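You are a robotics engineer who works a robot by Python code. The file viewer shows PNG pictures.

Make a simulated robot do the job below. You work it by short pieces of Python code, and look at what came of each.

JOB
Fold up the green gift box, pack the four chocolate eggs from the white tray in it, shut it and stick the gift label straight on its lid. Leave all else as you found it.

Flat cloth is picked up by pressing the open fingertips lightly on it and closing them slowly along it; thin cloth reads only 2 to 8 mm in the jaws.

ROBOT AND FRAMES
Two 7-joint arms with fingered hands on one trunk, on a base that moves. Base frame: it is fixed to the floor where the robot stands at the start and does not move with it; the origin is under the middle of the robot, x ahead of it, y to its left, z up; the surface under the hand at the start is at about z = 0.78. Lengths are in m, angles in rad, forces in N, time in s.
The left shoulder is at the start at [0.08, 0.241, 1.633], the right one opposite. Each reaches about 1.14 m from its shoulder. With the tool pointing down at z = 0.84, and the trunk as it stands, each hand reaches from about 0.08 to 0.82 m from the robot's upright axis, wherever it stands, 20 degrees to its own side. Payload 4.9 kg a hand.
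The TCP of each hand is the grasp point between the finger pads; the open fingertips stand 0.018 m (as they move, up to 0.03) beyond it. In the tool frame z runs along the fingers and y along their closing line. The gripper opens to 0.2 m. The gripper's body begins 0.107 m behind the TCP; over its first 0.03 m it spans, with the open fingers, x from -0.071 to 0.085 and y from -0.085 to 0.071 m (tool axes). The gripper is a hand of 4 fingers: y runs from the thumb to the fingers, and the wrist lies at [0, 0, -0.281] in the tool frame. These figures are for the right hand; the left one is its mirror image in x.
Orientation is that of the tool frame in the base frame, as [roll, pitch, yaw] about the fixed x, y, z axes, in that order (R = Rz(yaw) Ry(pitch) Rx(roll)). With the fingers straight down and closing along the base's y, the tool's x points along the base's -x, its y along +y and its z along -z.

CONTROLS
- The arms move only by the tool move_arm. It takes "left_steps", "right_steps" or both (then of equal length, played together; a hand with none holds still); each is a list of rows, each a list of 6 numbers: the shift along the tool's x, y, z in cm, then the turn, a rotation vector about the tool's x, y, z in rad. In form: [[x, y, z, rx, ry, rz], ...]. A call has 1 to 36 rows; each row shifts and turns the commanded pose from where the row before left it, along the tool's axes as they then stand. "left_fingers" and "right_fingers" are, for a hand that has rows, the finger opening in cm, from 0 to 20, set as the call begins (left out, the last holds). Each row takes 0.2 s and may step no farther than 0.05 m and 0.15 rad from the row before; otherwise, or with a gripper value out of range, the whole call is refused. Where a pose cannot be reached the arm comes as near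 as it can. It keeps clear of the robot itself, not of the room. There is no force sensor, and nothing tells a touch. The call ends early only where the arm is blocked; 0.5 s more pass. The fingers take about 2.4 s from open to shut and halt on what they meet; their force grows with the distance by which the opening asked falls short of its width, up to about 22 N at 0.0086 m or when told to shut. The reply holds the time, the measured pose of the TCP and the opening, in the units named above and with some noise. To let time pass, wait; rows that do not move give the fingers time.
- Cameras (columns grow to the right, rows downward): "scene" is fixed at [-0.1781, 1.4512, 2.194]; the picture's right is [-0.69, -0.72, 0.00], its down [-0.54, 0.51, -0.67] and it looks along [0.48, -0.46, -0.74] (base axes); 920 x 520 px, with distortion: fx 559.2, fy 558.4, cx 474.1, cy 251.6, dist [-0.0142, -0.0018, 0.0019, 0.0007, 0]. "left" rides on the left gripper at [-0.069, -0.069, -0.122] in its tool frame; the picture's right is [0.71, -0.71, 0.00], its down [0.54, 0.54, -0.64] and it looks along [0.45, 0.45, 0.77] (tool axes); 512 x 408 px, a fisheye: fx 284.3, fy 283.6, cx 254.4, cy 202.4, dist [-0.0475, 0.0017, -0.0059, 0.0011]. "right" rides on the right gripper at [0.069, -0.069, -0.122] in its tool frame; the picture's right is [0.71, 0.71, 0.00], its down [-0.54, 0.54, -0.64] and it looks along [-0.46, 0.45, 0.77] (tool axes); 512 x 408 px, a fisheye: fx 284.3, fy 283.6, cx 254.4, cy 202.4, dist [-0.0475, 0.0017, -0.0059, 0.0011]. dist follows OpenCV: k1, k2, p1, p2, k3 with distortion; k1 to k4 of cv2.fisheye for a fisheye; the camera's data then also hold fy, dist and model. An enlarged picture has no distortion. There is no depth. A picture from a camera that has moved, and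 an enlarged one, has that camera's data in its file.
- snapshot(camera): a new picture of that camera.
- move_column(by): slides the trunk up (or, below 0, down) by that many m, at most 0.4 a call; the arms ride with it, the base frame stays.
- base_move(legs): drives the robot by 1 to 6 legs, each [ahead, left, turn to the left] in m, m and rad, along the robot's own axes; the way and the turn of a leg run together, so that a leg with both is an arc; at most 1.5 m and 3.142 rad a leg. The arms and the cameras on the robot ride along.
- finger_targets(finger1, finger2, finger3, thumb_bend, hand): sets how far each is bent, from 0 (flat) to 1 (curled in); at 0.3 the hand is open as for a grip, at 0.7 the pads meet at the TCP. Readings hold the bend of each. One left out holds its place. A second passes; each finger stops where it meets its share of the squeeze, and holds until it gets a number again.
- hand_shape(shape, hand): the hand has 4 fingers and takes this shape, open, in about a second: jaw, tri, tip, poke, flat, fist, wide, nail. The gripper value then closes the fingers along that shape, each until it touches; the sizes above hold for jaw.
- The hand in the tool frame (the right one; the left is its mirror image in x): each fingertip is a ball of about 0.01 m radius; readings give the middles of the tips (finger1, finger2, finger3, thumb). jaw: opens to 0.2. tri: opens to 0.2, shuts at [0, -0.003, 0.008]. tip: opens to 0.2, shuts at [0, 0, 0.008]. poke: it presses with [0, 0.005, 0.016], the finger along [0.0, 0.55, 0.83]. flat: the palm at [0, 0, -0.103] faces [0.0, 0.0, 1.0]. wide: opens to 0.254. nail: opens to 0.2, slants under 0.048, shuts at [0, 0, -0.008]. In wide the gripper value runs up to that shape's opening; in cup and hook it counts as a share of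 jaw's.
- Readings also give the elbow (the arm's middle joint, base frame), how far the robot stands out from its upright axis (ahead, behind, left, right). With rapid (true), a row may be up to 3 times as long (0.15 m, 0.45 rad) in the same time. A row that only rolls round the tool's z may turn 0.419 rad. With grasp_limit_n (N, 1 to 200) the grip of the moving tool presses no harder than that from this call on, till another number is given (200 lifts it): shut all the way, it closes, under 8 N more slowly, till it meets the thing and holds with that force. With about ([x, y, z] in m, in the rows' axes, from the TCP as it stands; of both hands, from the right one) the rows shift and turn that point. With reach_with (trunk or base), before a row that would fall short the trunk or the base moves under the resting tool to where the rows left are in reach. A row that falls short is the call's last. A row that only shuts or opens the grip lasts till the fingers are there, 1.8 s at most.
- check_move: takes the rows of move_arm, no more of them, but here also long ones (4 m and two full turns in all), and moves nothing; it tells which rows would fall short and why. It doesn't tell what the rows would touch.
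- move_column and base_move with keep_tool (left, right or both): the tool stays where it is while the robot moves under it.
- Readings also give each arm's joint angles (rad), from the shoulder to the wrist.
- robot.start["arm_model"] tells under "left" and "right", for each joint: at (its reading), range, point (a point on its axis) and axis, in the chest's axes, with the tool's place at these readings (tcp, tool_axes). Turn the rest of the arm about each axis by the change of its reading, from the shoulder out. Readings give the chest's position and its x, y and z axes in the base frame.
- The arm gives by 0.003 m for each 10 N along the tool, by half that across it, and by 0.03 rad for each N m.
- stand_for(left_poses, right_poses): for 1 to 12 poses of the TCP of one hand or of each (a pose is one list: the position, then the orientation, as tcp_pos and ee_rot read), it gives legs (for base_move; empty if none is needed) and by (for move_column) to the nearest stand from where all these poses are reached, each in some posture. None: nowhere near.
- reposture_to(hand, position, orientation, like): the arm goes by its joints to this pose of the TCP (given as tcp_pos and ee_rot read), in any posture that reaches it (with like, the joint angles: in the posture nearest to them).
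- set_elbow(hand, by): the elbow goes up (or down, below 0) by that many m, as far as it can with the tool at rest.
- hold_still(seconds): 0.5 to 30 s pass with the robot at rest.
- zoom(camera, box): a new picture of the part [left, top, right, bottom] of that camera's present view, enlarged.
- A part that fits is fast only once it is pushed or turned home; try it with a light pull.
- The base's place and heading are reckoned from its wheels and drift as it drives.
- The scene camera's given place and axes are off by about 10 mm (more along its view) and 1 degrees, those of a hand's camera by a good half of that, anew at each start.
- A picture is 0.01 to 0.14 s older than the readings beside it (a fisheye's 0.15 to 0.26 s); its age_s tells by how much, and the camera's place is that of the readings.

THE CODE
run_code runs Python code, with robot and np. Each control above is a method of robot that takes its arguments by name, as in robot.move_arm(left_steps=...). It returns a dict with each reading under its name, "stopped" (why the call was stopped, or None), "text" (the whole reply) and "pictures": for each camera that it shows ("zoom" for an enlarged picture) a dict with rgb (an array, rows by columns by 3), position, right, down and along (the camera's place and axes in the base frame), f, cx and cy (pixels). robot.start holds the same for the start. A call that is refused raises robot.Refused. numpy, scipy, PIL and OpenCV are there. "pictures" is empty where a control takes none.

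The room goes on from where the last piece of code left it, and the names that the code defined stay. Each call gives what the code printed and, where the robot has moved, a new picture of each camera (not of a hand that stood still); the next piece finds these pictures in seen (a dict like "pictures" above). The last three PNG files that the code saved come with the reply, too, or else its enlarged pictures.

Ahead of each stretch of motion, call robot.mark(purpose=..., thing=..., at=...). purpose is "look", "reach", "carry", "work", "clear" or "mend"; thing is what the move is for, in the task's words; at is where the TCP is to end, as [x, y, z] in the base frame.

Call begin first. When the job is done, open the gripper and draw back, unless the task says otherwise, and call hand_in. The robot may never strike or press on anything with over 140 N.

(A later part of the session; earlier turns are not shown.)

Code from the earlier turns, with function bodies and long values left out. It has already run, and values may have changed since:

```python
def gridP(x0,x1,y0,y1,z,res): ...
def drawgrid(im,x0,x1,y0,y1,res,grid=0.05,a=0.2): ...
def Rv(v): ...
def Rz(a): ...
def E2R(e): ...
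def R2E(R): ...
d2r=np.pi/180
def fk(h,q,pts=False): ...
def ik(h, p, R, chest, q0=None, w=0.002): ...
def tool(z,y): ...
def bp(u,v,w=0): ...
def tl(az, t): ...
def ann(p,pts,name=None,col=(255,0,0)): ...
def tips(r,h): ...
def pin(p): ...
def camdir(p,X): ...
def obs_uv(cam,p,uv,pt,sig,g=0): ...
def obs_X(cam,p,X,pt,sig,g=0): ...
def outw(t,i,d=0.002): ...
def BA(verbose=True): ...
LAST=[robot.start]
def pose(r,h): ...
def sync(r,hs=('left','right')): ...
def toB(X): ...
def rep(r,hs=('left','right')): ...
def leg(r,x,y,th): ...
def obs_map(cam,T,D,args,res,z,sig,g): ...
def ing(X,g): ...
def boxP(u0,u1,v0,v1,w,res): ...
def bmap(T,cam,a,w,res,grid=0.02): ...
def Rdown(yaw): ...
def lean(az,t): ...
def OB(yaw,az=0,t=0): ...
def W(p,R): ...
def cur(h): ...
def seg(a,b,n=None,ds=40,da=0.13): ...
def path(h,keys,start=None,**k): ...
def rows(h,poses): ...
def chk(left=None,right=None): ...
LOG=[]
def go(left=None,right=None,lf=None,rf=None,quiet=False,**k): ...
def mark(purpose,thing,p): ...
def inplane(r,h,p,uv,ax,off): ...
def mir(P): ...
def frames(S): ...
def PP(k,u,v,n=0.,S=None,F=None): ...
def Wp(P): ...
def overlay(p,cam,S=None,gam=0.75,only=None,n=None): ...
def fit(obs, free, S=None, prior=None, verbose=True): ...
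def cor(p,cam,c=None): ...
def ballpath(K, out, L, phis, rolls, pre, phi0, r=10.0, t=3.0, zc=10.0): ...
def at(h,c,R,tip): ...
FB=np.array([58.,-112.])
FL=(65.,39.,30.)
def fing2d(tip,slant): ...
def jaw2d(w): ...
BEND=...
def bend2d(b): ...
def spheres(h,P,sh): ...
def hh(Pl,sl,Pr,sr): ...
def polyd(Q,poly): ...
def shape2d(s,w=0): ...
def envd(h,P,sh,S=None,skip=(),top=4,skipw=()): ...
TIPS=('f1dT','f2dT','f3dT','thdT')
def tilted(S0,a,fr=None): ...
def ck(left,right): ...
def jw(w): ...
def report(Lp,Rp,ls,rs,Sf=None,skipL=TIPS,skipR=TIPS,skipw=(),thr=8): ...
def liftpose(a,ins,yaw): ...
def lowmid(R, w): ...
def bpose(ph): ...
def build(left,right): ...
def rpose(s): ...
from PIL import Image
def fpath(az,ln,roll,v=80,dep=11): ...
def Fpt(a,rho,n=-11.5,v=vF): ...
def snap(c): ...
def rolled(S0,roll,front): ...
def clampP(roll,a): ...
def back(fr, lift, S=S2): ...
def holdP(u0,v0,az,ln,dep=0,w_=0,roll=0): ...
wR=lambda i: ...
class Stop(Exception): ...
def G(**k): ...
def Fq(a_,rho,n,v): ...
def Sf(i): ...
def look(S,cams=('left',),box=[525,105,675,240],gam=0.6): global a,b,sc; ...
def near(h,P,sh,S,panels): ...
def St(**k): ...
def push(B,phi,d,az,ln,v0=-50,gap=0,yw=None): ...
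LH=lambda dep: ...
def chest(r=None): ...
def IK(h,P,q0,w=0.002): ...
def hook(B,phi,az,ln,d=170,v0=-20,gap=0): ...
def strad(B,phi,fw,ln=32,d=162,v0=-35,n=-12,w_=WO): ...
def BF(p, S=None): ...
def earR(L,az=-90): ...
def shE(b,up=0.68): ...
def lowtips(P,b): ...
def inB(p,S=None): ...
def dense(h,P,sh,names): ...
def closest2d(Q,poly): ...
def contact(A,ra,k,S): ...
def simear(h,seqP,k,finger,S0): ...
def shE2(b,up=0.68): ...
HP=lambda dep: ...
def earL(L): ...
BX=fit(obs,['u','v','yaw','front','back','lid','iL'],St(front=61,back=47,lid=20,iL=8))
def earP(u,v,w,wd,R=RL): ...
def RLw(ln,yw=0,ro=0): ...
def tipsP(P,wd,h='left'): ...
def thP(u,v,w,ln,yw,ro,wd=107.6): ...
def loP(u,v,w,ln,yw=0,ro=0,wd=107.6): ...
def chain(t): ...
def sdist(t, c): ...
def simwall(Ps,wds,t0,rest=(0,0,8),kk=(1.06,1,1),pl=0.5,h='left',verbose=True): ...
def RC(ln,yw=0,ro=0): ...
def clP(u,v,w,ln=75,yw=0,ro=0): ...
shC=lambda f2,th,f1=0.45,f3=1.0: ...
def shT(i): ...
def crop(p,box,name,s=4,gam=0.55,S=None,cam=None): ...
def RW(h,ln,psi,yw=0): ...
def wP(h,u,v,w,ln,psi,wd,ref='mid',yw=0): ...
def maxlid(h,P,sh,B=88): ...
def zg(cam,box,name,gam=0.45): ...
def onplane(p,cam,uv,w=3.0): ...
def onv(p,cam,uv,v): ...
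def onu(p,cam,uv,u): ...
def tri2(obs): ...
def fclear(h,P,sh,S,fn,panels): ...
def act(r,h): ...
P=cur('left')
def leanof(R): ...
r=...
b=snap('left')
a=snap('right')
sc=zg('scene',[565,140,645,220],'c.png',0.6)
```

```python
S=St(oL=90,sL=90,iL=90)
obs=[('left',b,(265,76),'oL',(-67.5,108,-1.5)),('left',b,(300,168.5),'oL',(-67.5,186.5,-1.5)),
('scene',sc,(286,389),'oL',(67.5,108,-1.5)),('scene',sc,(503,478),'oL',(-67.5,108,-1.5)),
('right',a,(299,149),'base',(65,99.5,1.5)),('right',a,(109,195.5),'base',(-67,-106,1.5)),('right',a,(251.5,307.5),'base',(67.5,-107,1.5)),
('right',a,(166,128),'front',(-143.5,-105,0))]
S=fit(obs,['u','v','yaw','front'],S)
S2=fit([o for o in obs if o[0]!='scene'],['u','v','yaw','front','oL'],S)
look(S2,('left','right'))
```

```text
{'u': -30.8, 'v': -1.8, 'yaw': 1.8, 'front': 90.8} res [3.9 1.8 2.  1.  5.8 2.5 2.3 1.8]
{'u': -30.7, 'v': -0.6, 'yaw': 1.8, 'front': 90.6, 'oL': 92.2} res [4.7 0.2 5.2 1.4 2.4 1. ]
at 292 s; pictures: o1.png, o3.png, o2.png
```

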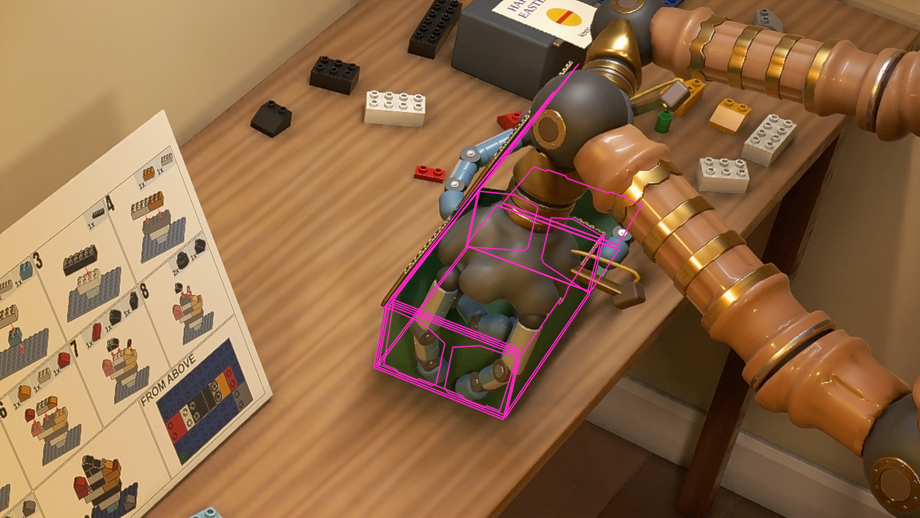

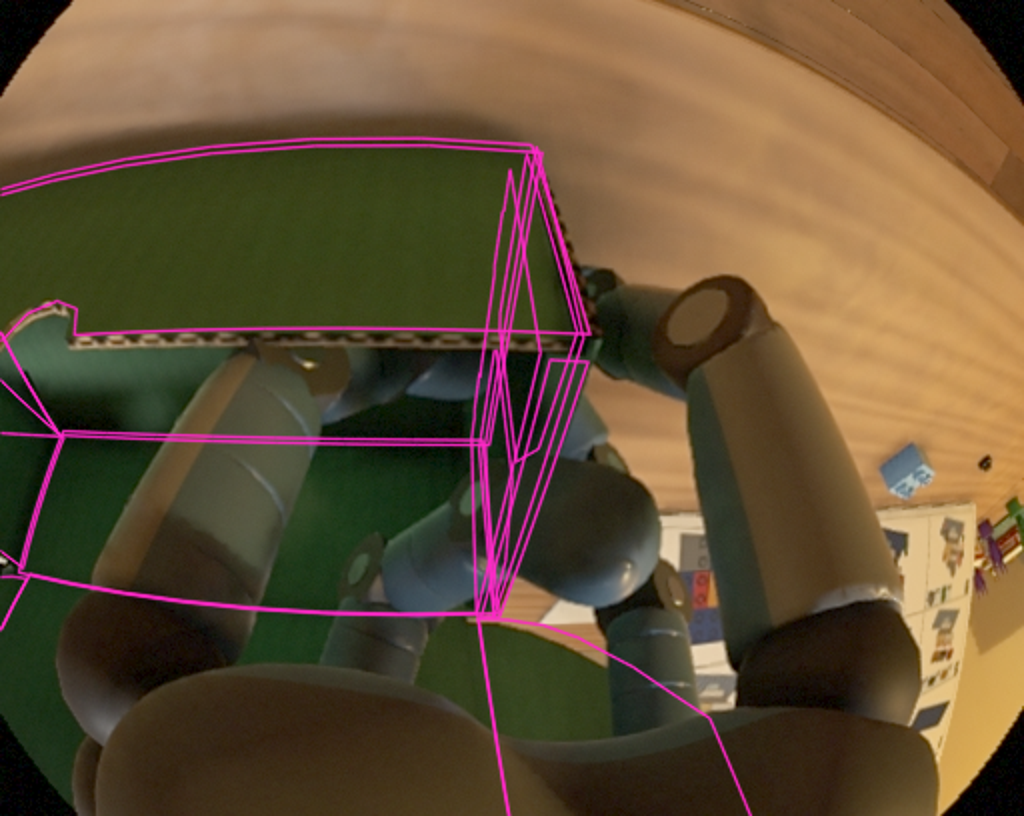

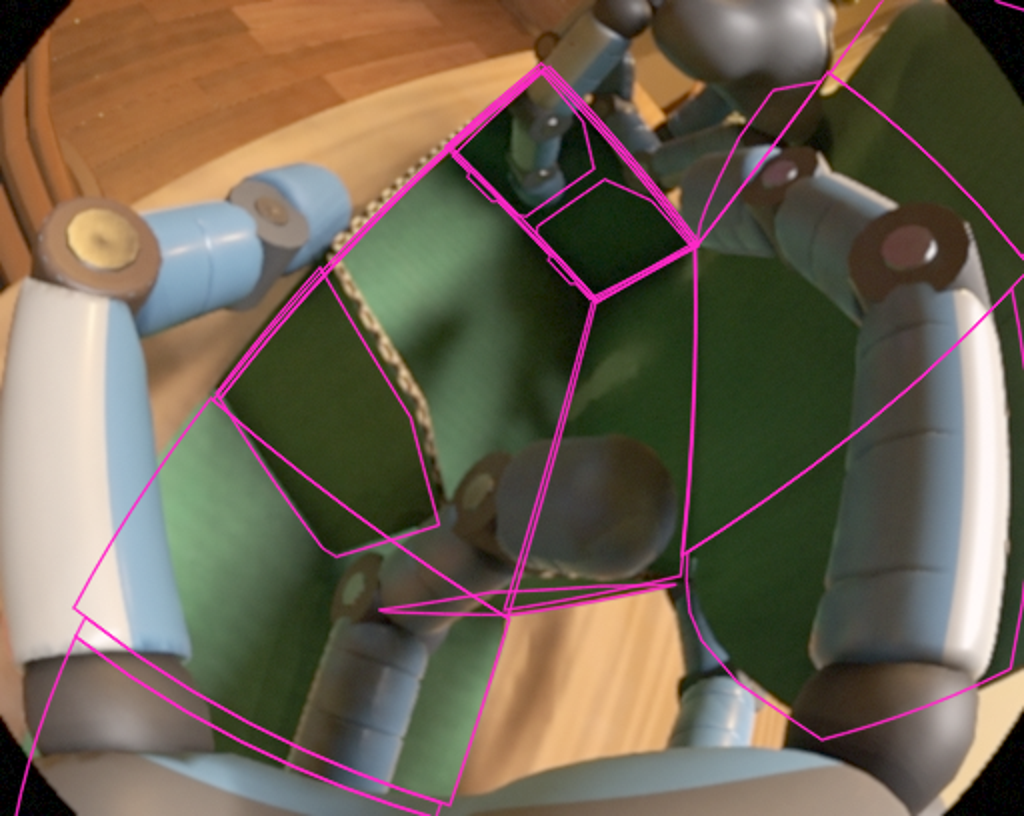

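```python
BX.update(u=-31,v=-1,yaw=1.9,front=90.5,oL=90,sL=90,iL=90,lid=12)
for r in LOG:
    if 130<r.get('t',0)<245:
        o=[r.get('t')]
        for h in ('right','left'):
            p,R=act(r,h); T=toB(tips(r,h))*1000
            o+=[h[0],p.round(0).astype(int).tolist(),r[h+'_shape'],r[h+'_grip_width']]+([T.round(0).astype(int).tolist()] if h=='right' else [])
        print(*o)
```

```text
138.1 r [-17, -54, 92] wide 0.0211 [[-21, -41, 87], [-6, -46, 87], [-15, -56, 79], [-46, -59, 69]] l [-192, 174, 67] poke 0.0
142.4 r [12, -34, 25] wide 0.0 [[4, -25, 22], [16, -20, 21], [17, -32, 15], [5, -37, 15]] l [-186, 73, 11] poke 0.0
144.1 r [13, -34, 27] wide 0.0 [[6, -25, 24], [18, -20, 23], [18, -32, 17], [7, -37, 16]] l [-123, 67, 60] poke 0.0
147.4 r [14, -34, 27] wide 0.0 [[7, -25, 24], [18, -20, 23], [19, -32, 17], [8, -36, 17]] l [-57, 53, 53] poke 0.0
154.1 r [14, -34, 27] wide 0.0 [[7, -25, 24], [18, -20, 23], [19, -32, 17], [8, -36, 17]] l [-138, 214, 151] poke 0.0
162.0 r [-13, -225, 149] wide 0.0 [[-21, -217, 148], [-9, -209, 149], [-9, -219, 140], [-22, -224, 137]] l [-97, 233, 104] wide 0.0694
168.9 r [160, 18, 198] wide 0.0591 [[130, 42, 209], [185, 49, 202], [187, 2, 173], [132, -5, 180]] l [-72, 222, 43] wide 0.0691
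172.8 r [-166, -25, 172] wide 0.059 [[-196, -1, 162], [-153, 5, 195], [-128, -40, 171], [-173, -45, 138]] l [-71, 221, 43] wide 0.0702
176.8 r [-42, -9, 251] wide 0.0596 [[-73, 15, 254], [-20, 22, 264], [-8, -24, 234], [-63, -31, 225]] l [-71, 222, 43] wide 0.0701
179.6 r [-26, -127, 300] wide 0.0596 [[-56, -106, 316], [-2, -99, 316], [3, -135, 273], [-52, -142, 274]] l [-71, 221, 43] wide 0.0698
183.4 r [-35, -145, 135] fingers 0.1383 [[-47, -135, 142], [-27, -132, 142], [69, -175, 45], [-133, -210, 41]] l [-71, 221, 43] wide 0.0698
185.4 r [-27, -129, 116] fingers 0.1382 [[-39, -121, 126], [-18, -118, 125], [72, -140, 17], [-130, -175, 16]] l [-71, 221, 43] wide 0.0693
188.6 r [-28, -133, 116] fingers 0.0886 [[-40, -125, 125], [-19, -122, 125], [35, -122, 46], [-102, -144, 44]] l [-71, 222, 43] wide 0.0694
189.8 r [-27, -141, 90] fingers 0.0857 [[-38, -133, 100], [-18, -130, 100], [35, -130, 23], [-97, -150, 21]] l [-71, 222, 44] wide 0.0689
191.8 r [-27, -143, 79] fingers 0.0489 [[-39, -135, 89], [-18, -132, 88], [27, -129, 21], [-72, -145, 36]] l [-71, 221, 43] wide 0.0698
196.0 r [-42, -107, 77] fingers 0.0555 [[-68, -99, 97], [-22, -93, 101], [6, -95, 33], [-82, -111, 30]] l [-71, 222, 43] wide 0.0689
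197.9 r [-45, -86, 81] fingers 0.0517 [[-73, -79, 101], [-24, -72, 107], [-2, -76, 40], [-81, -89, 37]] l [-71, 222, 43] wide 0.0694
200.0 r [-35, -166, 128] fingers 0.0542 [[-61, -155, 148], [-12, -148, 149], [6, -163, 85], [-75, -178, 85]] l [-71, 222, 43] wide 0.069
202.3 r [-44, -27, 83] wide 0.0114 [[-52, -20, 75], [-36, -19, 76], [-30, -38, 71], [-59, -38, 71]] l [-71, 221, 43] wide 0.0718
205.4 r [-45, -27, 26] wide 0.0 [[-49, -18, 19], [-37, -19, 19], [-38, -30, 15], [-51, -31, 16]] l [-77, 207, 110] wide 0.07
206.7 r [-44, -27, 26] wide 0.0 [[-49, -18, 19], [-37, -19, 19], [-38, -30, 15], [-51, -31, 16]] l [-68, 166, 120] wide 0.1629
208.8 r [-44, -27, 26] wide 0.0 [[-49, -18, 19], [-37, -19, 19], [-38, -30, 15], [-51, -31, 16]] l [-71, 182, 121] wide 0.252
210.1 r [-44, -27, 26] wide 0.0 [[-49, -18, 19], [-37, -19, 19], [-38, -30, 15], [-51, -31, 16]] l [-65, 152, 109] wide 0.252
211.8 r [-44, -27, 26] wide 0.0 [[-49, -18, 19], [-37, -19, 19], [-38, -30, 15], [-51, -31, 16]] l [-65, 153, 109] wide 0.1452
213.3 r [-44, -27, 26] wide 0.0 [[-49, -18, 19], [-37, -19, 19], [-38, -30, 15], [-51, -31, 16]] l [-65, 159, 88] wide 0.1306
214.6 r [-44, -27, 26] wide 0.0 [[-49, -18, 19], [-37, -19, 19], [-38, -30, 15], [-51, -31, 16]] l [-67, 142, 80] wide 0.1
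216.8 r [-44, -27, 26] wide 0.0 [[-49, -18, 19], [-37, -19, 19], [-38, -30, 15], [-51, -31, 16]] l [-61, 99, 81] wide 0.1076
219.2 r [-44, -27, 26] wide 0.0 [[-49, -18, 19], [-37, -19, 19], [-38, -30, 15], [-51, -31, 16]] l [-126, 284, 56] wide 0.1088
220.9 r [-44, -27, 26] wide 0.0 [[-49, -18, 19], [-36, -19, 19], [-38, -30, 15], [-51, -31, 16]] l [-89, 249, 98] wide 0.1107
223.4 r [-44, -27, 26] wide 0.0 [[-49, -18, 19], [-36, -19, 19], [-38, -30, 15], [-51, -31, 16]] l [-69, 116, 92] wide 0.1099
225.1 r [-44, -27, 26] wide 0.0 [[-49, -18, 19], [-36, -19, 19], [-38, -30, 15], [-51, -31, 16]] l [-64, 101, 86] wide 0.081
226.9 r [-48, -68, 131] wide 0.0 [[-52, -58, 124], [-39, -61, 124], [-42, -72, 120], [-55, -70, 121]] l [-64, 107, 86] wide 0.0668
231.3 r [-30, -154, 73] fingers 0.1292 [[-34, -126, 139], [98, -138, 73], [-25, -195, 112], [-154, -169, 71]] l [-64, 107, 86] wide 0.0665
232.6 r [-36, -94, 50] fingers 0.1292 [[-41, -67, 118], [92, -78, 51], [-30, -141, 90], [-161, -108, 49]] l [-67, 110, 88] wide 0.0655
238.4 r [-38, -94, 51] fingers 0.0833 [[-42, -67, 118], [56, -75, 51], [-31, -141, 91], [-105, -94, 49]] l [-63, 95, 82] wide 0.0661
241.1 r [-37, -94, 51] fingers 0.089 [[-41, -67, 118], [48, -77, 49], [-30, -142, 91], [-112, -97, 48]] l [-57, 105, 56] wide 0.0501
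242.6 r [-37, -94, 51] fingers 0.0851 [[-42, -68, 118], [47, -77, 49], [-31, -142, 91], [-108, -96, 50]] l [-57, 107, 53] wide 0.0483
244.1 r [-37, -94, 51] fingers 0.0855 [[-42, -67, 119], [44, -78, 49], [-31, -142, 91], [-107, -95, 48]] l [-53, 107, 31] wide 0.0443
at 292 s; pictures: none, as the robot has not moved
```

```python
def bP(h,u,v,w,ln,psi,b,ref='low',yw=0):
    # diagonal hand, fingers at bend b ; ref point in blank frame
    r_,z_=bend2d(b)[3]; sx=1 if h=='right' else -1
    t={'mid':[0,0,z_],'f1':[sx*r_,0,z_],'th':[0,-r_,z_],'low':[-sx*r_/2,-r_/2,z_],'kn':[0,-1.4,-38.8],'tcp':[0,0,0]}[ref]
    return at(h,BF((u,v,w)),RW(h,ln,psi,yw),np.array(t,float))
def shB(b): return [bend2d(x) for x in b]
def tipsS(h,P,sh):
    A,ra,na=spheres(h,P,sh); return np.array([inB(A[na.index(n)]) for n in TIPS]).round(0)
r=LAST[0]; qR=r['right_joint angles']; qL=r['left_joint angles']
shL=shB([0.71,1,0.66,0.67]); PL=act(r,'left')
print(bend2d(.55),bend2d(1.0))
for ln,psi in ((75,5),(70,5),(65,5),(75,0)):
  for b_ in (.55,.57):
    for v in (-85,-75,-65,-55):
        P=bP('right',0,v,40,ln,psi,b_); sh=shB([b_,1,b_,b_])
        S=St(eFR=90,eBR=90); e={}
        for k,fn in (('eFR','th'),('eBR','f3')):
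            best=None
            for ang in range(178,90,-2):
                c=fclear('right',P,sh,St(**{k:ang}),fn,[k])[0]
                if c<0: break
                best=ang
            e[k]=best
        print(ln,psi,b_,v,e,envd('right',P,sh,BX,(),3,('eFR','eBR')),hh(PL,shL,P,sh)[0],IK('right',P,qR)[:3] if v==-65 else '')
```

```text
[array([  58., -112.]), array([ 68.74049068, -47.89351156]), array([62.74771628, -9.35668949]), array([44.09090909, 14.13636364])] [array([  58., -112.]), array([ 35.62374719, -50.97292969]), array([ -1.42543867, -38.79270691]), array([-26., -56.])]
75 5 0.55 -85 {'eFR': 138, 'eBR': 138} [(9.1, 'f3m', 'back'), (10.0, 'thm', 'front'), (11.3, 'f2p', 'dR')] 94.2 
75 5 0.55 -75 {'eFR': 146, 'eBR': 146} [(8.1, 'f3m', 'back'), (8.4, 'f2p', 'dR'), (8.7, 'thm', 'front')] 85.9 
75 5 0.55 -65 {'eFR': 154, 'eBR': 156} [(5.1, 'f2p', 'dR'), (7.1, 'f3m', 'back'), (7.5, 'thm', 'front')] 77.2 (array([ 0.85,  0.03, -0.69,  1.39,  1.31, -1.68, -1.06]), np.float64(0.0), np.float64(0.0))
75 5 0.55 -55 {'eFR': 162, 'eBR': 164} [(5.1, 'f2p', 'dR'), (6.1, 'f3m', 'back'), (6.2, 'thm', 'front')] 67.5 
75 5 0.57 -85 {'eFR': 134, 'eBR': 134} [(11.7, 'f2p', 'dR'), (11.7, 'f3m', 'back'), (12.7, 'thm', 'front')] 98.7 
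75 5 0.57 -75 {'eFR': 144, 'eBR': 142} [(8.8, 'f2p', 'dR'), (10.2, 'f3m', 'back'), (11.0, 'thm', 'front')] 90.1 
75 5 0.57 -65 {'eFR': 150, 'eBR': 150} [(5.6, 'f2p', 'dR'), (8.6, 'f3m', 'back'), (9.3, 'thm', 'front')] 80.5 (array([ 0.84,  0.04, -0.69,  1.38,  1.31, -1.68, -1.07]), np.float64(0.0), np.float64(0.0))
75 5 0.57 -55 {'eFR': 156, 'eBR': 158} [(5.5, 'f2p', 'dR'), (7.1, 'f3m', 'back'), (7.6, 'thm', 'front')] 71.0 
70 5 0.55 -85 {'eFR': 138, 'eBR': 138} [(7.9, 'f2p', 'dR'), (9.5, 'f3m', 'back'), (9.9, 'thm', 'front')] 90.8 
70 5 0.55 -75 {'eFR': 146, 'eBR': 146} [(4.2, 'f2p', 'dR'), (8.4, 'f3m', 'back'), (8.5, 'thm', 'front')] 82.1 
70 5 0.55 -65 {'eFR': 154, 'eBR': 154} [(4.0, 'f2p', 'dR'), (7.1, 'thm', 'front'), (7.5, 'f3m', 'back')] 72.4 (array([ 0.84,  0.01, -0.69,  1.47,  1.21, -1.68, -1.01]), np.float64(0.0), np.float64(0.0))
70 5 0.55 -55 {'eFR': 162, 'eBR': 162} [(-1.3, 'palm', 'dR'), (5.8, 'thm', 'front'), (6.5, 'f3m', 'back')] 62.8 
70 5 0.57 -85 {'eFR': 134, 'eBR': 134} [(8.5, 'f2p', 'dR'), (12.1, 'f3m', 'back'), (12.6, 'thm', 'front')] 95.5 
70 5 0.57 -75 {'eFR': 144, 'eBR': 142} [(4.6, 'f2p', 'dR'), (10.5, 'f3m', 'back'), (10.8, 'thm', 'front')] 85.9 
70 5 0.57 -65 {'eFR': 150, 'eBR': 150} [(4.4, 'f2p', 'dR'), (9.0, 'f3m', 'back'), (9.0, 'thm', 'front')] 76.4 (array([ 0.84,  0.01, -0.69,  1.46,  1.21, -1.67, -1.02]), np.float64(0.0), np.float64(0.0))
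70 5 0.57 -55 {'eFR': 156, 'eBR': 158} [(0.3, 'palm', 'dR'), (7.2, 'thm', 'front'), (7.5, 'f3m', 'back')] 66.9 
65 5 0.55 -85 {'eFR': 138, 'eBR': 138} [(3.2, 'f2p', 'dR'), (9.7, 'f3m', 'back'), (9.8, 'thm', 'front')] 87.2 
65 5 0.55 -75 {'eFR': 146, 'eBR': 146} [(3.1, 'f2p', 'dR'), (8.3, 'thm', 'front'), (8.6, 'f3m', 'back')] 77.6 
65 5 0.55 -65 {'eFR': 154, 'eBR': 154} [(-1.7, 'palm', 'dR'), (6.7, 'thm', 'front'), (7.8, 'f3m', 'back')] 68.0 (array([ 0.83, -0.02, -0.68,  1.55,  1.12, -1.67, -0.97]), np.float64(0.0), np.float64(0.0))
65 5 0.55 -55 {'eFR': 162, 'eBR': 162} [(-7.7, 'palm', 'dR'), (5.2, 'thm', 'front'), (6.8, 'f3m', 'back')] 58.4 
65 5 0.57 -85 {'eFR': 134, 'eBR': 134} [(3.7, 'f2p', 'dR'), (12.3, 'f3m', 'back'), (12.5, 'thm', 'front')] 91.6 
65 5 0.57 -75 {'eFR': 144, 'eBR': 142} [(3.5, 'f2p', 'dR'), (10.5, 'thm', 'front'), (10.8, 'f3m', 'back')] 82.0 
65 5 0.57 -65 {'eFR': 150, 'eBR': 150} [(-1.0, 'palm', 'dR'), (8.6, 'thm', 'front'), (9.4, 'f3m', 'back')] 72.6 (array([ 0.83, -0.01, -0.68,  1.54,  1.12, -1.67, -0.97]), np.float64(0.0), np.float64(0.0))
65 5 0.57 -55 {'eFR': 158, 'eBR': 158} [(-7.1, 'palm', 'dR'), (6.7, 'thm', 'front'), (7.9, 'f3m', 'back')] 63.0 
75 0 0.55 -85 {'eFR': 138, 'eBR': 138} [(4.2, 'f2p', 'dR'), (9.2, 'thm', 'front'), (9.5, 'f3m', 'back')] 92.4 
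75 0 0.55 -75 {'eFR': 146, 'eBR': 146} [(2.1, 'f2p', 'dR'), (8.1, 'thm', 'front'), (8.4, 'f3m', 'back')] 84.0 
75 0 0.55 -65 {'eFR': 154, 'eBR': 154} [(-3.0, 'f2p', 'dR'), (7.0, 'thm', 'front'), (7.2, 'f3m', 'back')] 75.9 (array([ 0.83,  0.06, -0.7 ,  1.37,  1.33, -1.69, -0.98]), np.float64(0.0), np.float64(0.0))
75 0 0.55 -55 {'eFR': 164, 'eBR': 162} [(-3.1, 'f2p', 'dR'), (5.8, 'thm', 'front'), (6.1, 'f3m', 'back')] 68.0 
75 0 0.57 -85 {'eFR': 134, 'eBR': 134} [(4.9, 'f2p', 'dR'), (11.9, 'thm', 'front'), (12.2, 'f3m', 'back')] 97.1 
75 0 0.57 -75 {'eFR': 144, 'eBR': 144} [(2.6, 'f2p', 'dR'), (10.3, 'thm', 'front'), (10.6, 'f3m', 'back')] 88.9 
75 0 0.57 -65 {'eFR': 150, 'eBR': 150} [(-2.3, 'f2p', 'dR'), (8.6, 'thm', 'front'), (8.9, 'f3m', 'back')] 80.8 (array([ 0.83,  0.06, -0.7 ,  1.36,  1.33, -1.68, -0.99]), np.float64(0.0), np.float64(0.0))
75 0 0.57 -55 {'eFR': 158, 'eBR': 158} [(-2.5, 'f2p', 'dR'), (7.0, 'thm', 'front'), (7.3, 'f3m', 'back')] 71.8
at 292 s; pictures: none, as the robot has not moved
```

```python
PR=cur('right'); PLc=cur('left')
K1=[(PR[0]+BF((0,-35,10))-BF((0,0,0)),PR[1],2),(PR[0]+BF((2,-65,22))-BF((0,0,0)),PR[1],2),bP('right',0,-152,42,77,5,.55)+(4,)]
Rp=path('right',K1)
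def shR1(i):
    t=1+0.2*(i+1)-0.2; return shB([.45,.41,max(.55,1-.165*t),.47])
# left: unload to ~15 N
PLa=act(LAST[0],'left'); Lu=(np.array([-47.3,99.8,39.6]),PLc[1])
Lp=path('left',[Lu+(3,)])
report(None,Rp,shL,shR1,skipR=(),thr=6)
print(ck(Lp,Rp))
K2=[bP('right',0,-55,40,77,5,.55)+(7,)]
Rp2=path('right',K2,start=Rp[-1])
def shR2(i):
    t=1+0.2*(i+1)-0.2; return shB([.55,min(1,.41+.165*t),.55,.55])
report(None,Rp2,shL,shR2,skipR=(),thr=6,skipw=('eFR','eBR'))
print(ck(Lp,Rp+Rp2))
```

```text
0 [('R', -10.5, 'f2dT', 'back'), ('R', -5.0, 'f2d', 'lid'), ('R', -3.8, 'f3m', 'eFR')]
1 [('R', -10.5, 'f2dT', 'back'), ('R', -8.2, 'f2dT', 'eBR'), ('R', -4.8, 'f2d', 'dR')]
2 [('R', -6.3, 'f2dT', 'dR'), ('R', 1.7, 'f2dT', 'eBR'), ('R', 2.3, 'f2dT', 'back')]
3 [('R', -3.6, 'f2dT', 'dR')]
4 [('R', -4.7, 'f2dT', 'dR')]
5 [('R', -5.9, 'f2dT', 'dR')]
6 [('R', -10.5, 'f2dT', 'dR')]
7 [('R', -12.0, 'f2d', 'dR'), ('R', 3.6, 'thm', 'oR'), ('R', 4.9, 'thm', 'sR')]
rows 8
every row is in reach
0 [('R', 4.2, 'f2m', 'dR')]
1 [('R', 2.3, 'f2p', 'dR')]
2 [('R', 5.9, 'f2p', 'dR')]
6 [('R', 5.5, 'f2p', 'dR'), ('R', 5.9, 'f3m', 'back')]
rows 7
every row is in reach
at 292 s; pictures: scene
```

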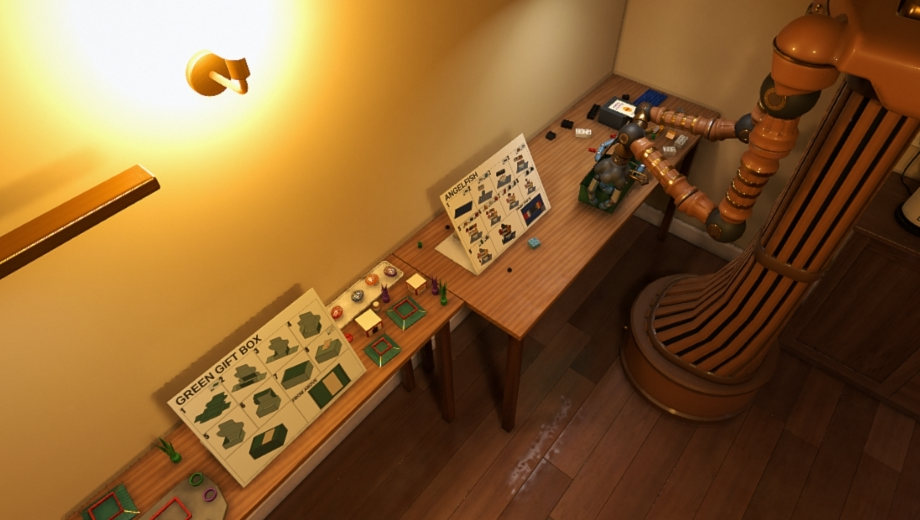

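```python
d=lambda x: BF(x)-BF((0,0,0))
K1=[(PR[0]+d((1,-38,2)),PR[1],2),(PR[0]+d((4,-76,8)),PR[1],2)]
Rp=path('right',K1)
def shR1(i):
    t=1+0.2*(i+1)-0.2; return shB([.45,.37,max(.55,1-.165*t),.47])
report(None,Rp,shL,shR1,skipR=(),thr=6)
print('at rest'); 
for t in (2.0,2.4,2.8,3.2):
    sh=shB([min(.55,.45+max(0,t-2.3)*.165),.39+max(0,t-2.3)*.165,max(.55,1-.165*t),min(.55,.47+max(0,t-2.3)*.165)]); print(t,envd('right',Rp[-1],sh,BX,(),3))
K2=[bP('right',0,-150,44,77,5,.55)+(3,),bP('right',0,-55,40,77,5,.55)+(6,)]
Rp2=path('right',K2,start=Rp[-1])
def shR2(i):
    t=1+0.2*(i+1)-0.2; return shB([.55,min(1,.39+.165*t),.55,.55])
report(None,Rp2,shL,shR2,skipR=(),thr=6)
print(ck(Lp,Rp+Rp2))
```

```text
0 [('R', -4.3, 'f3m', 'eFR'), ('R', -4.3, 'thdT', 'front'), ('R', 0.9, 'f2dT', 'back')]
1 [('R', 1.5, 'f2dT', 'back'), ('R', 1.9, 'thdT', 'eFR'), ('R', 2.3, 'f2dT', 'eBR')]
rows 4
at rest
2.0 [(11.6, 'f3p', 'BRICK'), (15.6, 'f2dT', 'dR'), (20.9, 'f3dT', 'eBR')]
2.4 [(9.3, 'f3p', 'BRICK'), (11.6, 'f3p', 'iR'), (13.7, 'f2dT', 'dR')]
2.8 [(4.9, 'f3m', 'sR'), (5.2, 'f3m', 'oR'), (5.3, 'f3m', 'iR')]
3.2 [(4.9, 'f3m', 'sR'), (5.2, 'f3m', 'oR'), (5.3, 'f3m', 'iR')]
3 [('R', -2.0, 'f3dT', 'eBR'), ('R', 3.9, 'thdT', 'eFR')]
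4 [('R', -10.5, 'thdT', 'eFR'), ('R', -7.9, 'f3dT', 'eBR')]
5 [('R', -12.0, 'f3d', 'eBR'), ('R', -9.0, 'thd', 'eFR')]
6 [('R', -12.0, 'thm', 'eFR'), ('R', -10.4, 'f3m', 'eBR')]
7 [('R', -12.0, 'f3m', 'eBR'), ('R', -9.9, 'thm', 'eFR')]
8 [('R', -11.6, 'thm', 'eFR'), ('R', -10.2, 'f3p', 'eBR'), ('R', 5.5, 'f2p', 'dR')]
rows 9
every row is in reach
at 292 s; pictures: scene
```

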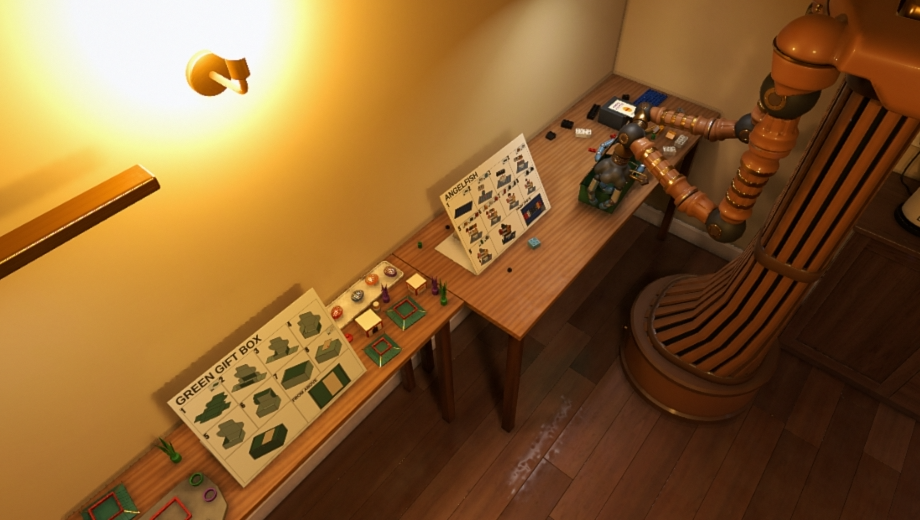

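```python
K1=[(PR[0]+d((1,-38,3)),PR[1],2),(PR[0]+d((4,-76,12)),PR[1],2)]
Rp=path('right',K1)
mark('clear','long walls of the gift box: let go, left wall holds them now',Rp[-1][0])
r=robot.finger_targets(finger3=0.55,hand='right')
r=G(left=Lp,right=Rp)
look(BX,('left','right'))
```

```text
t 295.6 stopped None base [0.1674, -0.1553, 0.238] chest z 1.4748
  left tcpB [-48.3  98.8  41.4] err [-1.  -1.   1.8] [6. 2. 2.] w 0.0152 fingers [0.72, 1.0, 0.65, 0.65]
    tipsB [[-48.9, 89.6, 36.3], [-77.7, 103.5, 108.5], [-35.4, 115.6, 36.3], [-66.2, 114.1, 32.4]] q [-0.363, -0.089, -0.021, 1.93, -0.176, -1.728, -0.293]
  right tcpB [ -33.1 -165.1   80.4] err [-1.5  0.4 -1.7] [ 3. -4. -1.] w 0.085 fingers [0.45, 0.4, 0.55, 0.46]
    tipsB [[-37.3, -138.6, 147.7], [49.8, -146.0, 78.9], [-32.6, -169.6, 33.5], [-102.9, -166.3, 78.4]] q [0.923, 0.18, -0.709, 1.272, 1.356, -1.88, -0.267]
at 296 s; pictures: scene, right, o1.png, o3.png, o2.png
```

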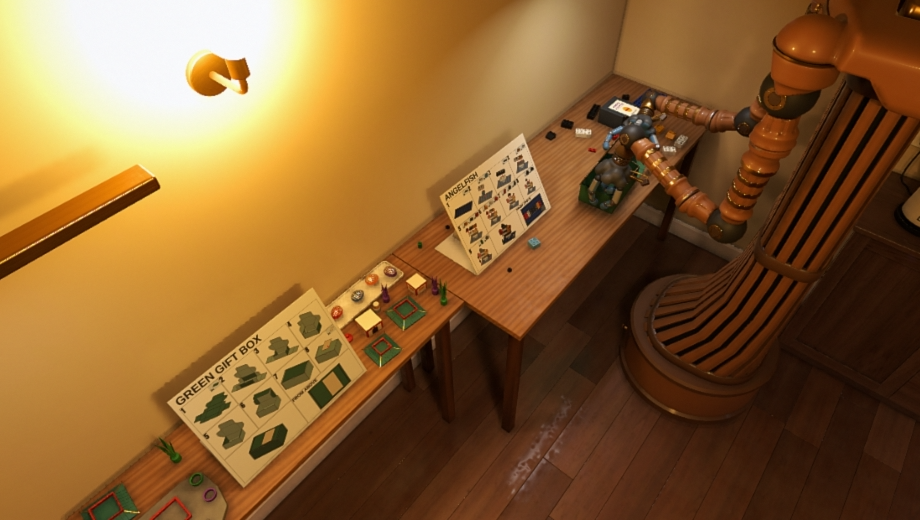

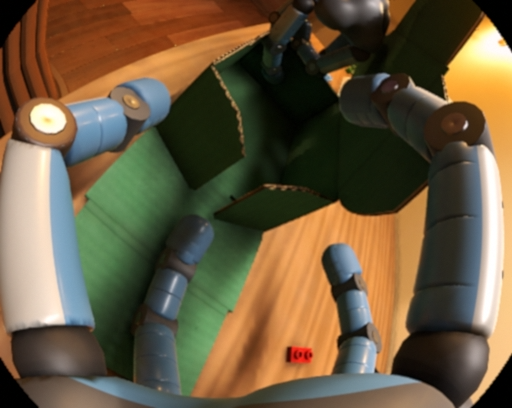

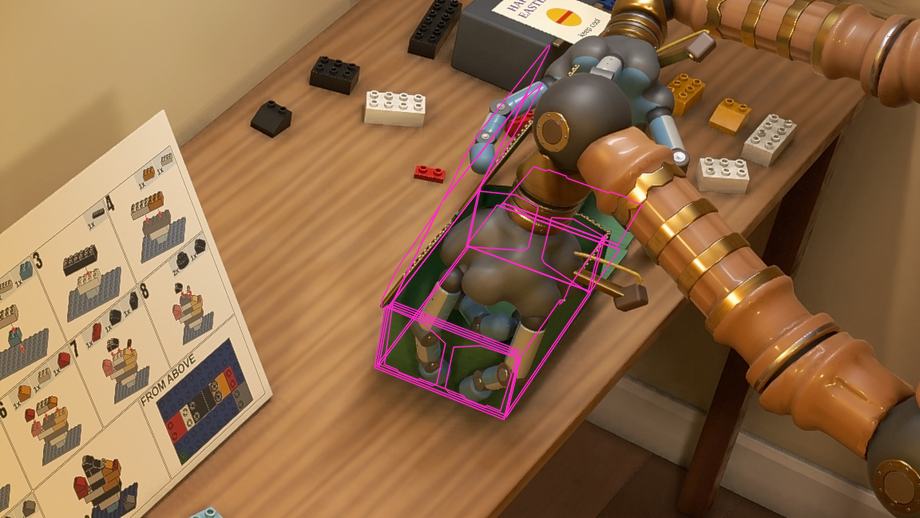

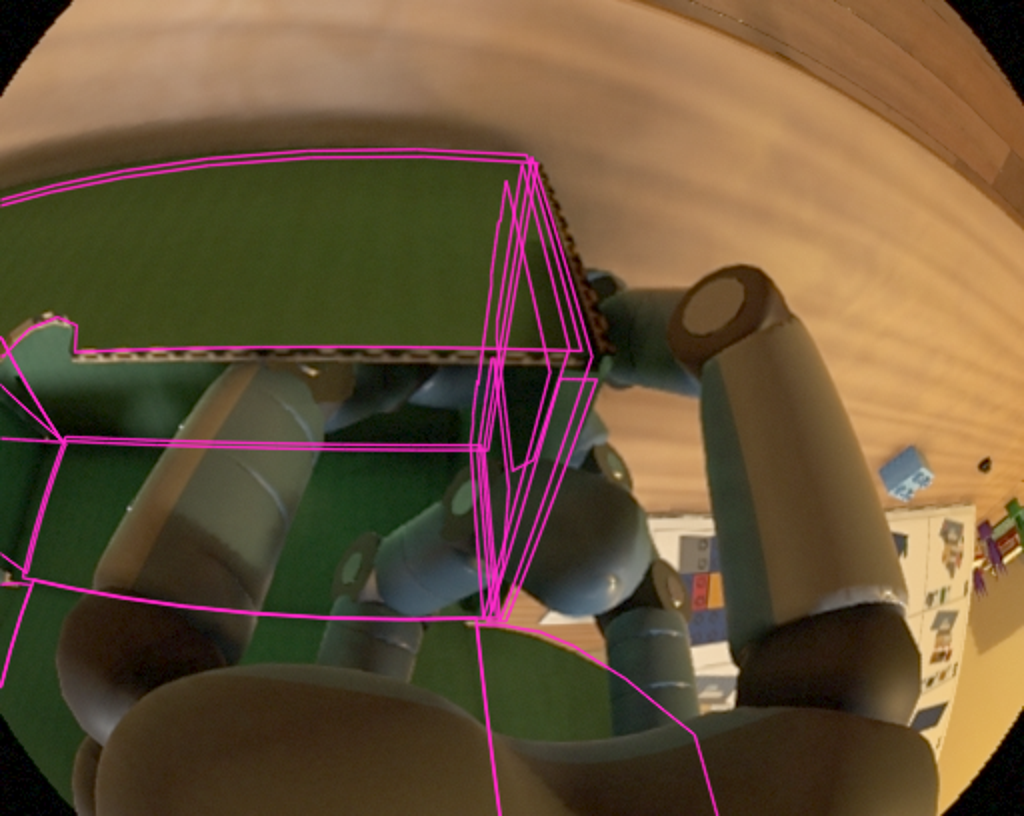

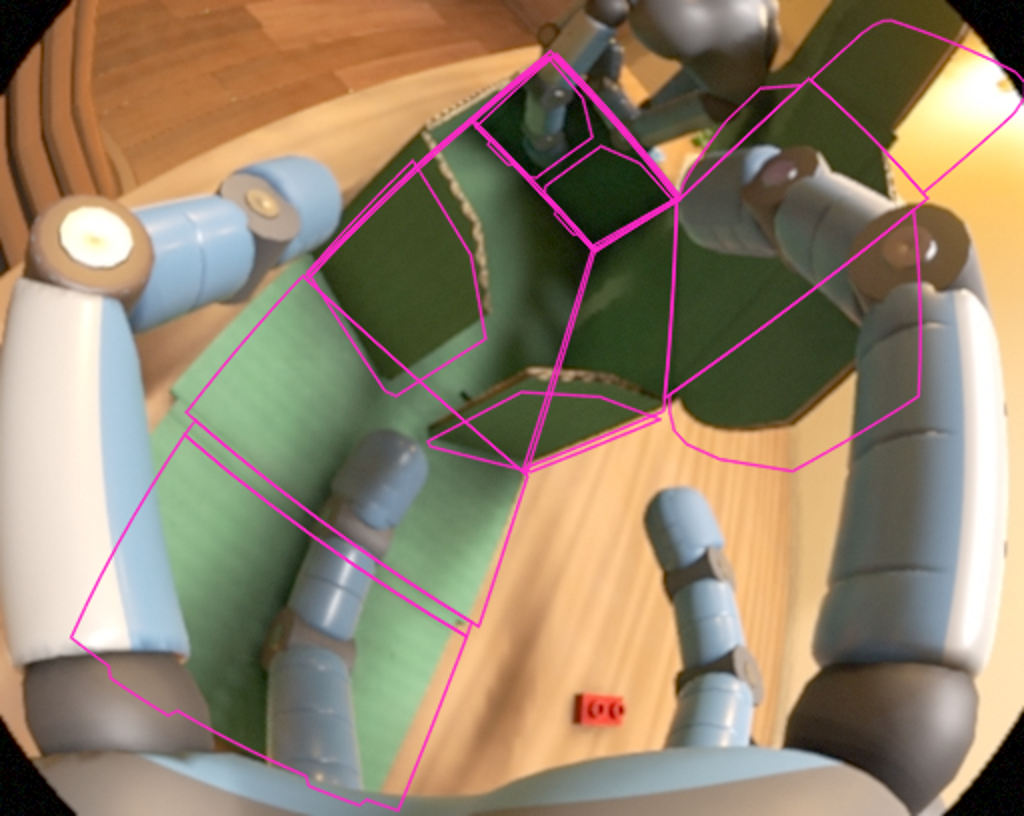

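```python
Image.fromarray((255*(a['rgb']/255.)**0.5).astype(np.uint8)).crop((60,0,460,360)).resize((1200,1080),Image.LANCZOS).save('a.png')
sc=zg('scene',[575,130,655,220],'c.png',0.6)
```

```text
at 296 s; pictures: a.png, c.png
```

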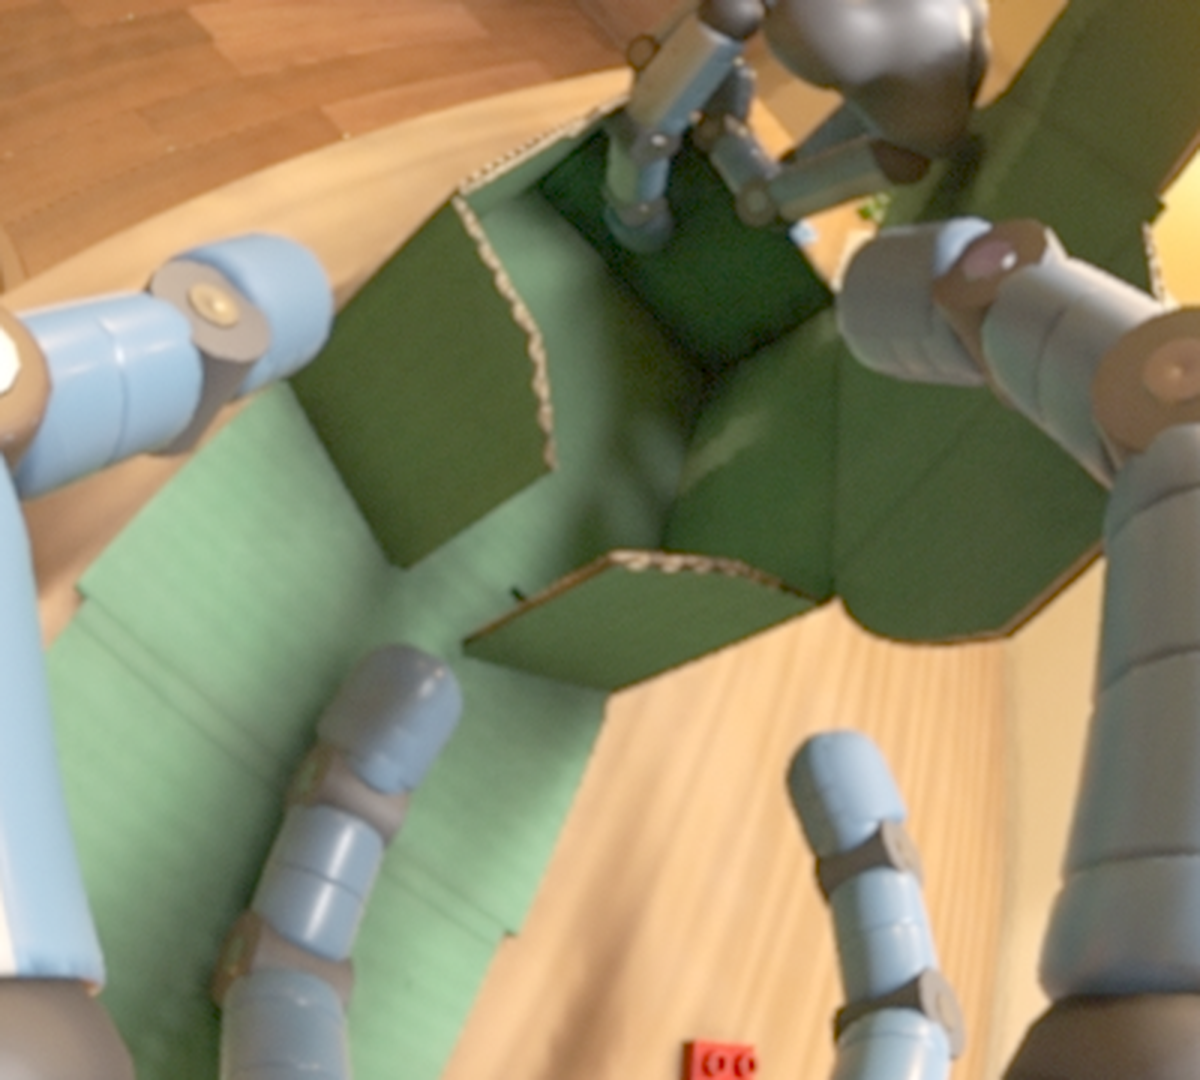

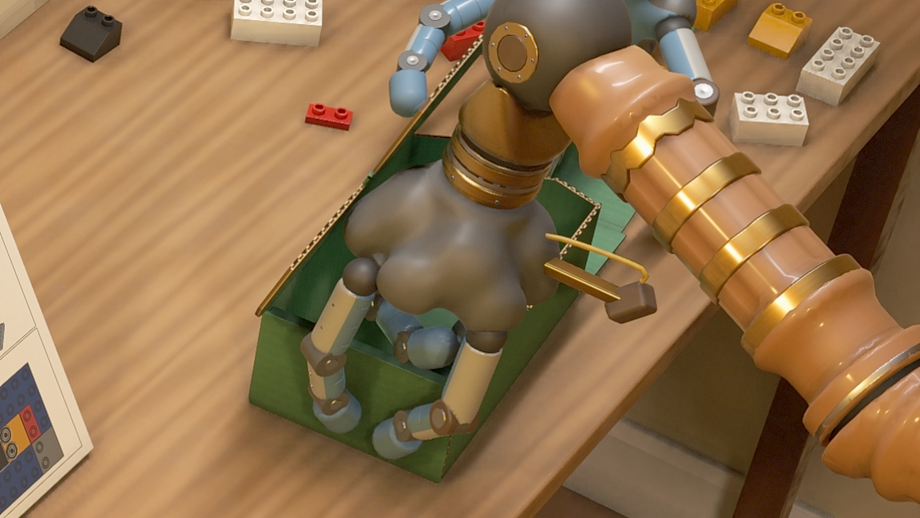

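```python
c3=lambda x,y:(60+x/3-1/3,y/3-1/3)
obs=[('right',a,c3(78,588),'oR',(-67.5,-186.5,1.5)),('right',a,c3(516,935),'oR',(67.5,-186.5,1.5)),('right',a,c3(609,693),'base',(67.5,-107,1.5)),
('right',a,c3(288,380),'base',(-67.5,-107,1.5)),('right',a,c3(456,195),'front',(-143.5,-105,0)),('right',a,c3(836,597),'back',(144.5,-105,0)),
('right',a,c3(402,568),'eFR',(-72,-165,0)),('right',a,c3(552,470),'eFR',(-126,-167,0)),('right',a,c3(464,643),'eBR',(72,-165,0)),('right',a,c3(612,555),'eBR',(126,-167,0)),
('right',a,c3(712,372),'base',(65,99.5,1.5)),('right',a,c3(540,188),'base',(-65,99.5,1.5)),('right',a,c3(1010,636),'dR',(202,-166.5,0)),
('scene',sc,(249,402),'oL',(67.5,108,-1.5)),('scene',sc,(440,482),'oL',(-67.5,108,-1.5)),('scene',sc,(599,205),'front',(-143.5,-105,0)),('scene',sc,(626,235),'oR',(-67.5,-186.5,1.5))]
S=fit(obs,['u','v','yaw','front','back','eFR','eBR','lid'])
S1=fit(obs,['u','v','yaw','front','back','eFR','eBR','lid','roll','w','oR'])
look(S,('right',))
```

```text
{'u': -33.1, 'v': 2.2, 'yaw': 0.4, 'front': 89.8, 'back': 87.7, 'eFR': 72.4, 'eBR': 62.9, 'lid': 20.9} res [3.  3.6 2.6 5.  4.7 6.8 1.8 2.  2.1 2.5 3.4 5.5 8.1 4.9 5.  5.3 4.1]
{'u': -33.5, 'v': -0.7, 'yaw': 0.2, 'front': 90.4, 'back': 89.5, 'eFR': 67.6, 'eBR': 61.0, 'lid': 21.9, 'roll': -1.1, 'w': 5.3, 'oR': -6.0} res [0.7 1.2 2.4 2.9 1.1 1.3 1.2 0.5 0.2 0.2 3.  5.2 0.7 1.8 1.  1.4 2. ]
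at 296 s; pictures: sc.png, o1.png, o2.png
```

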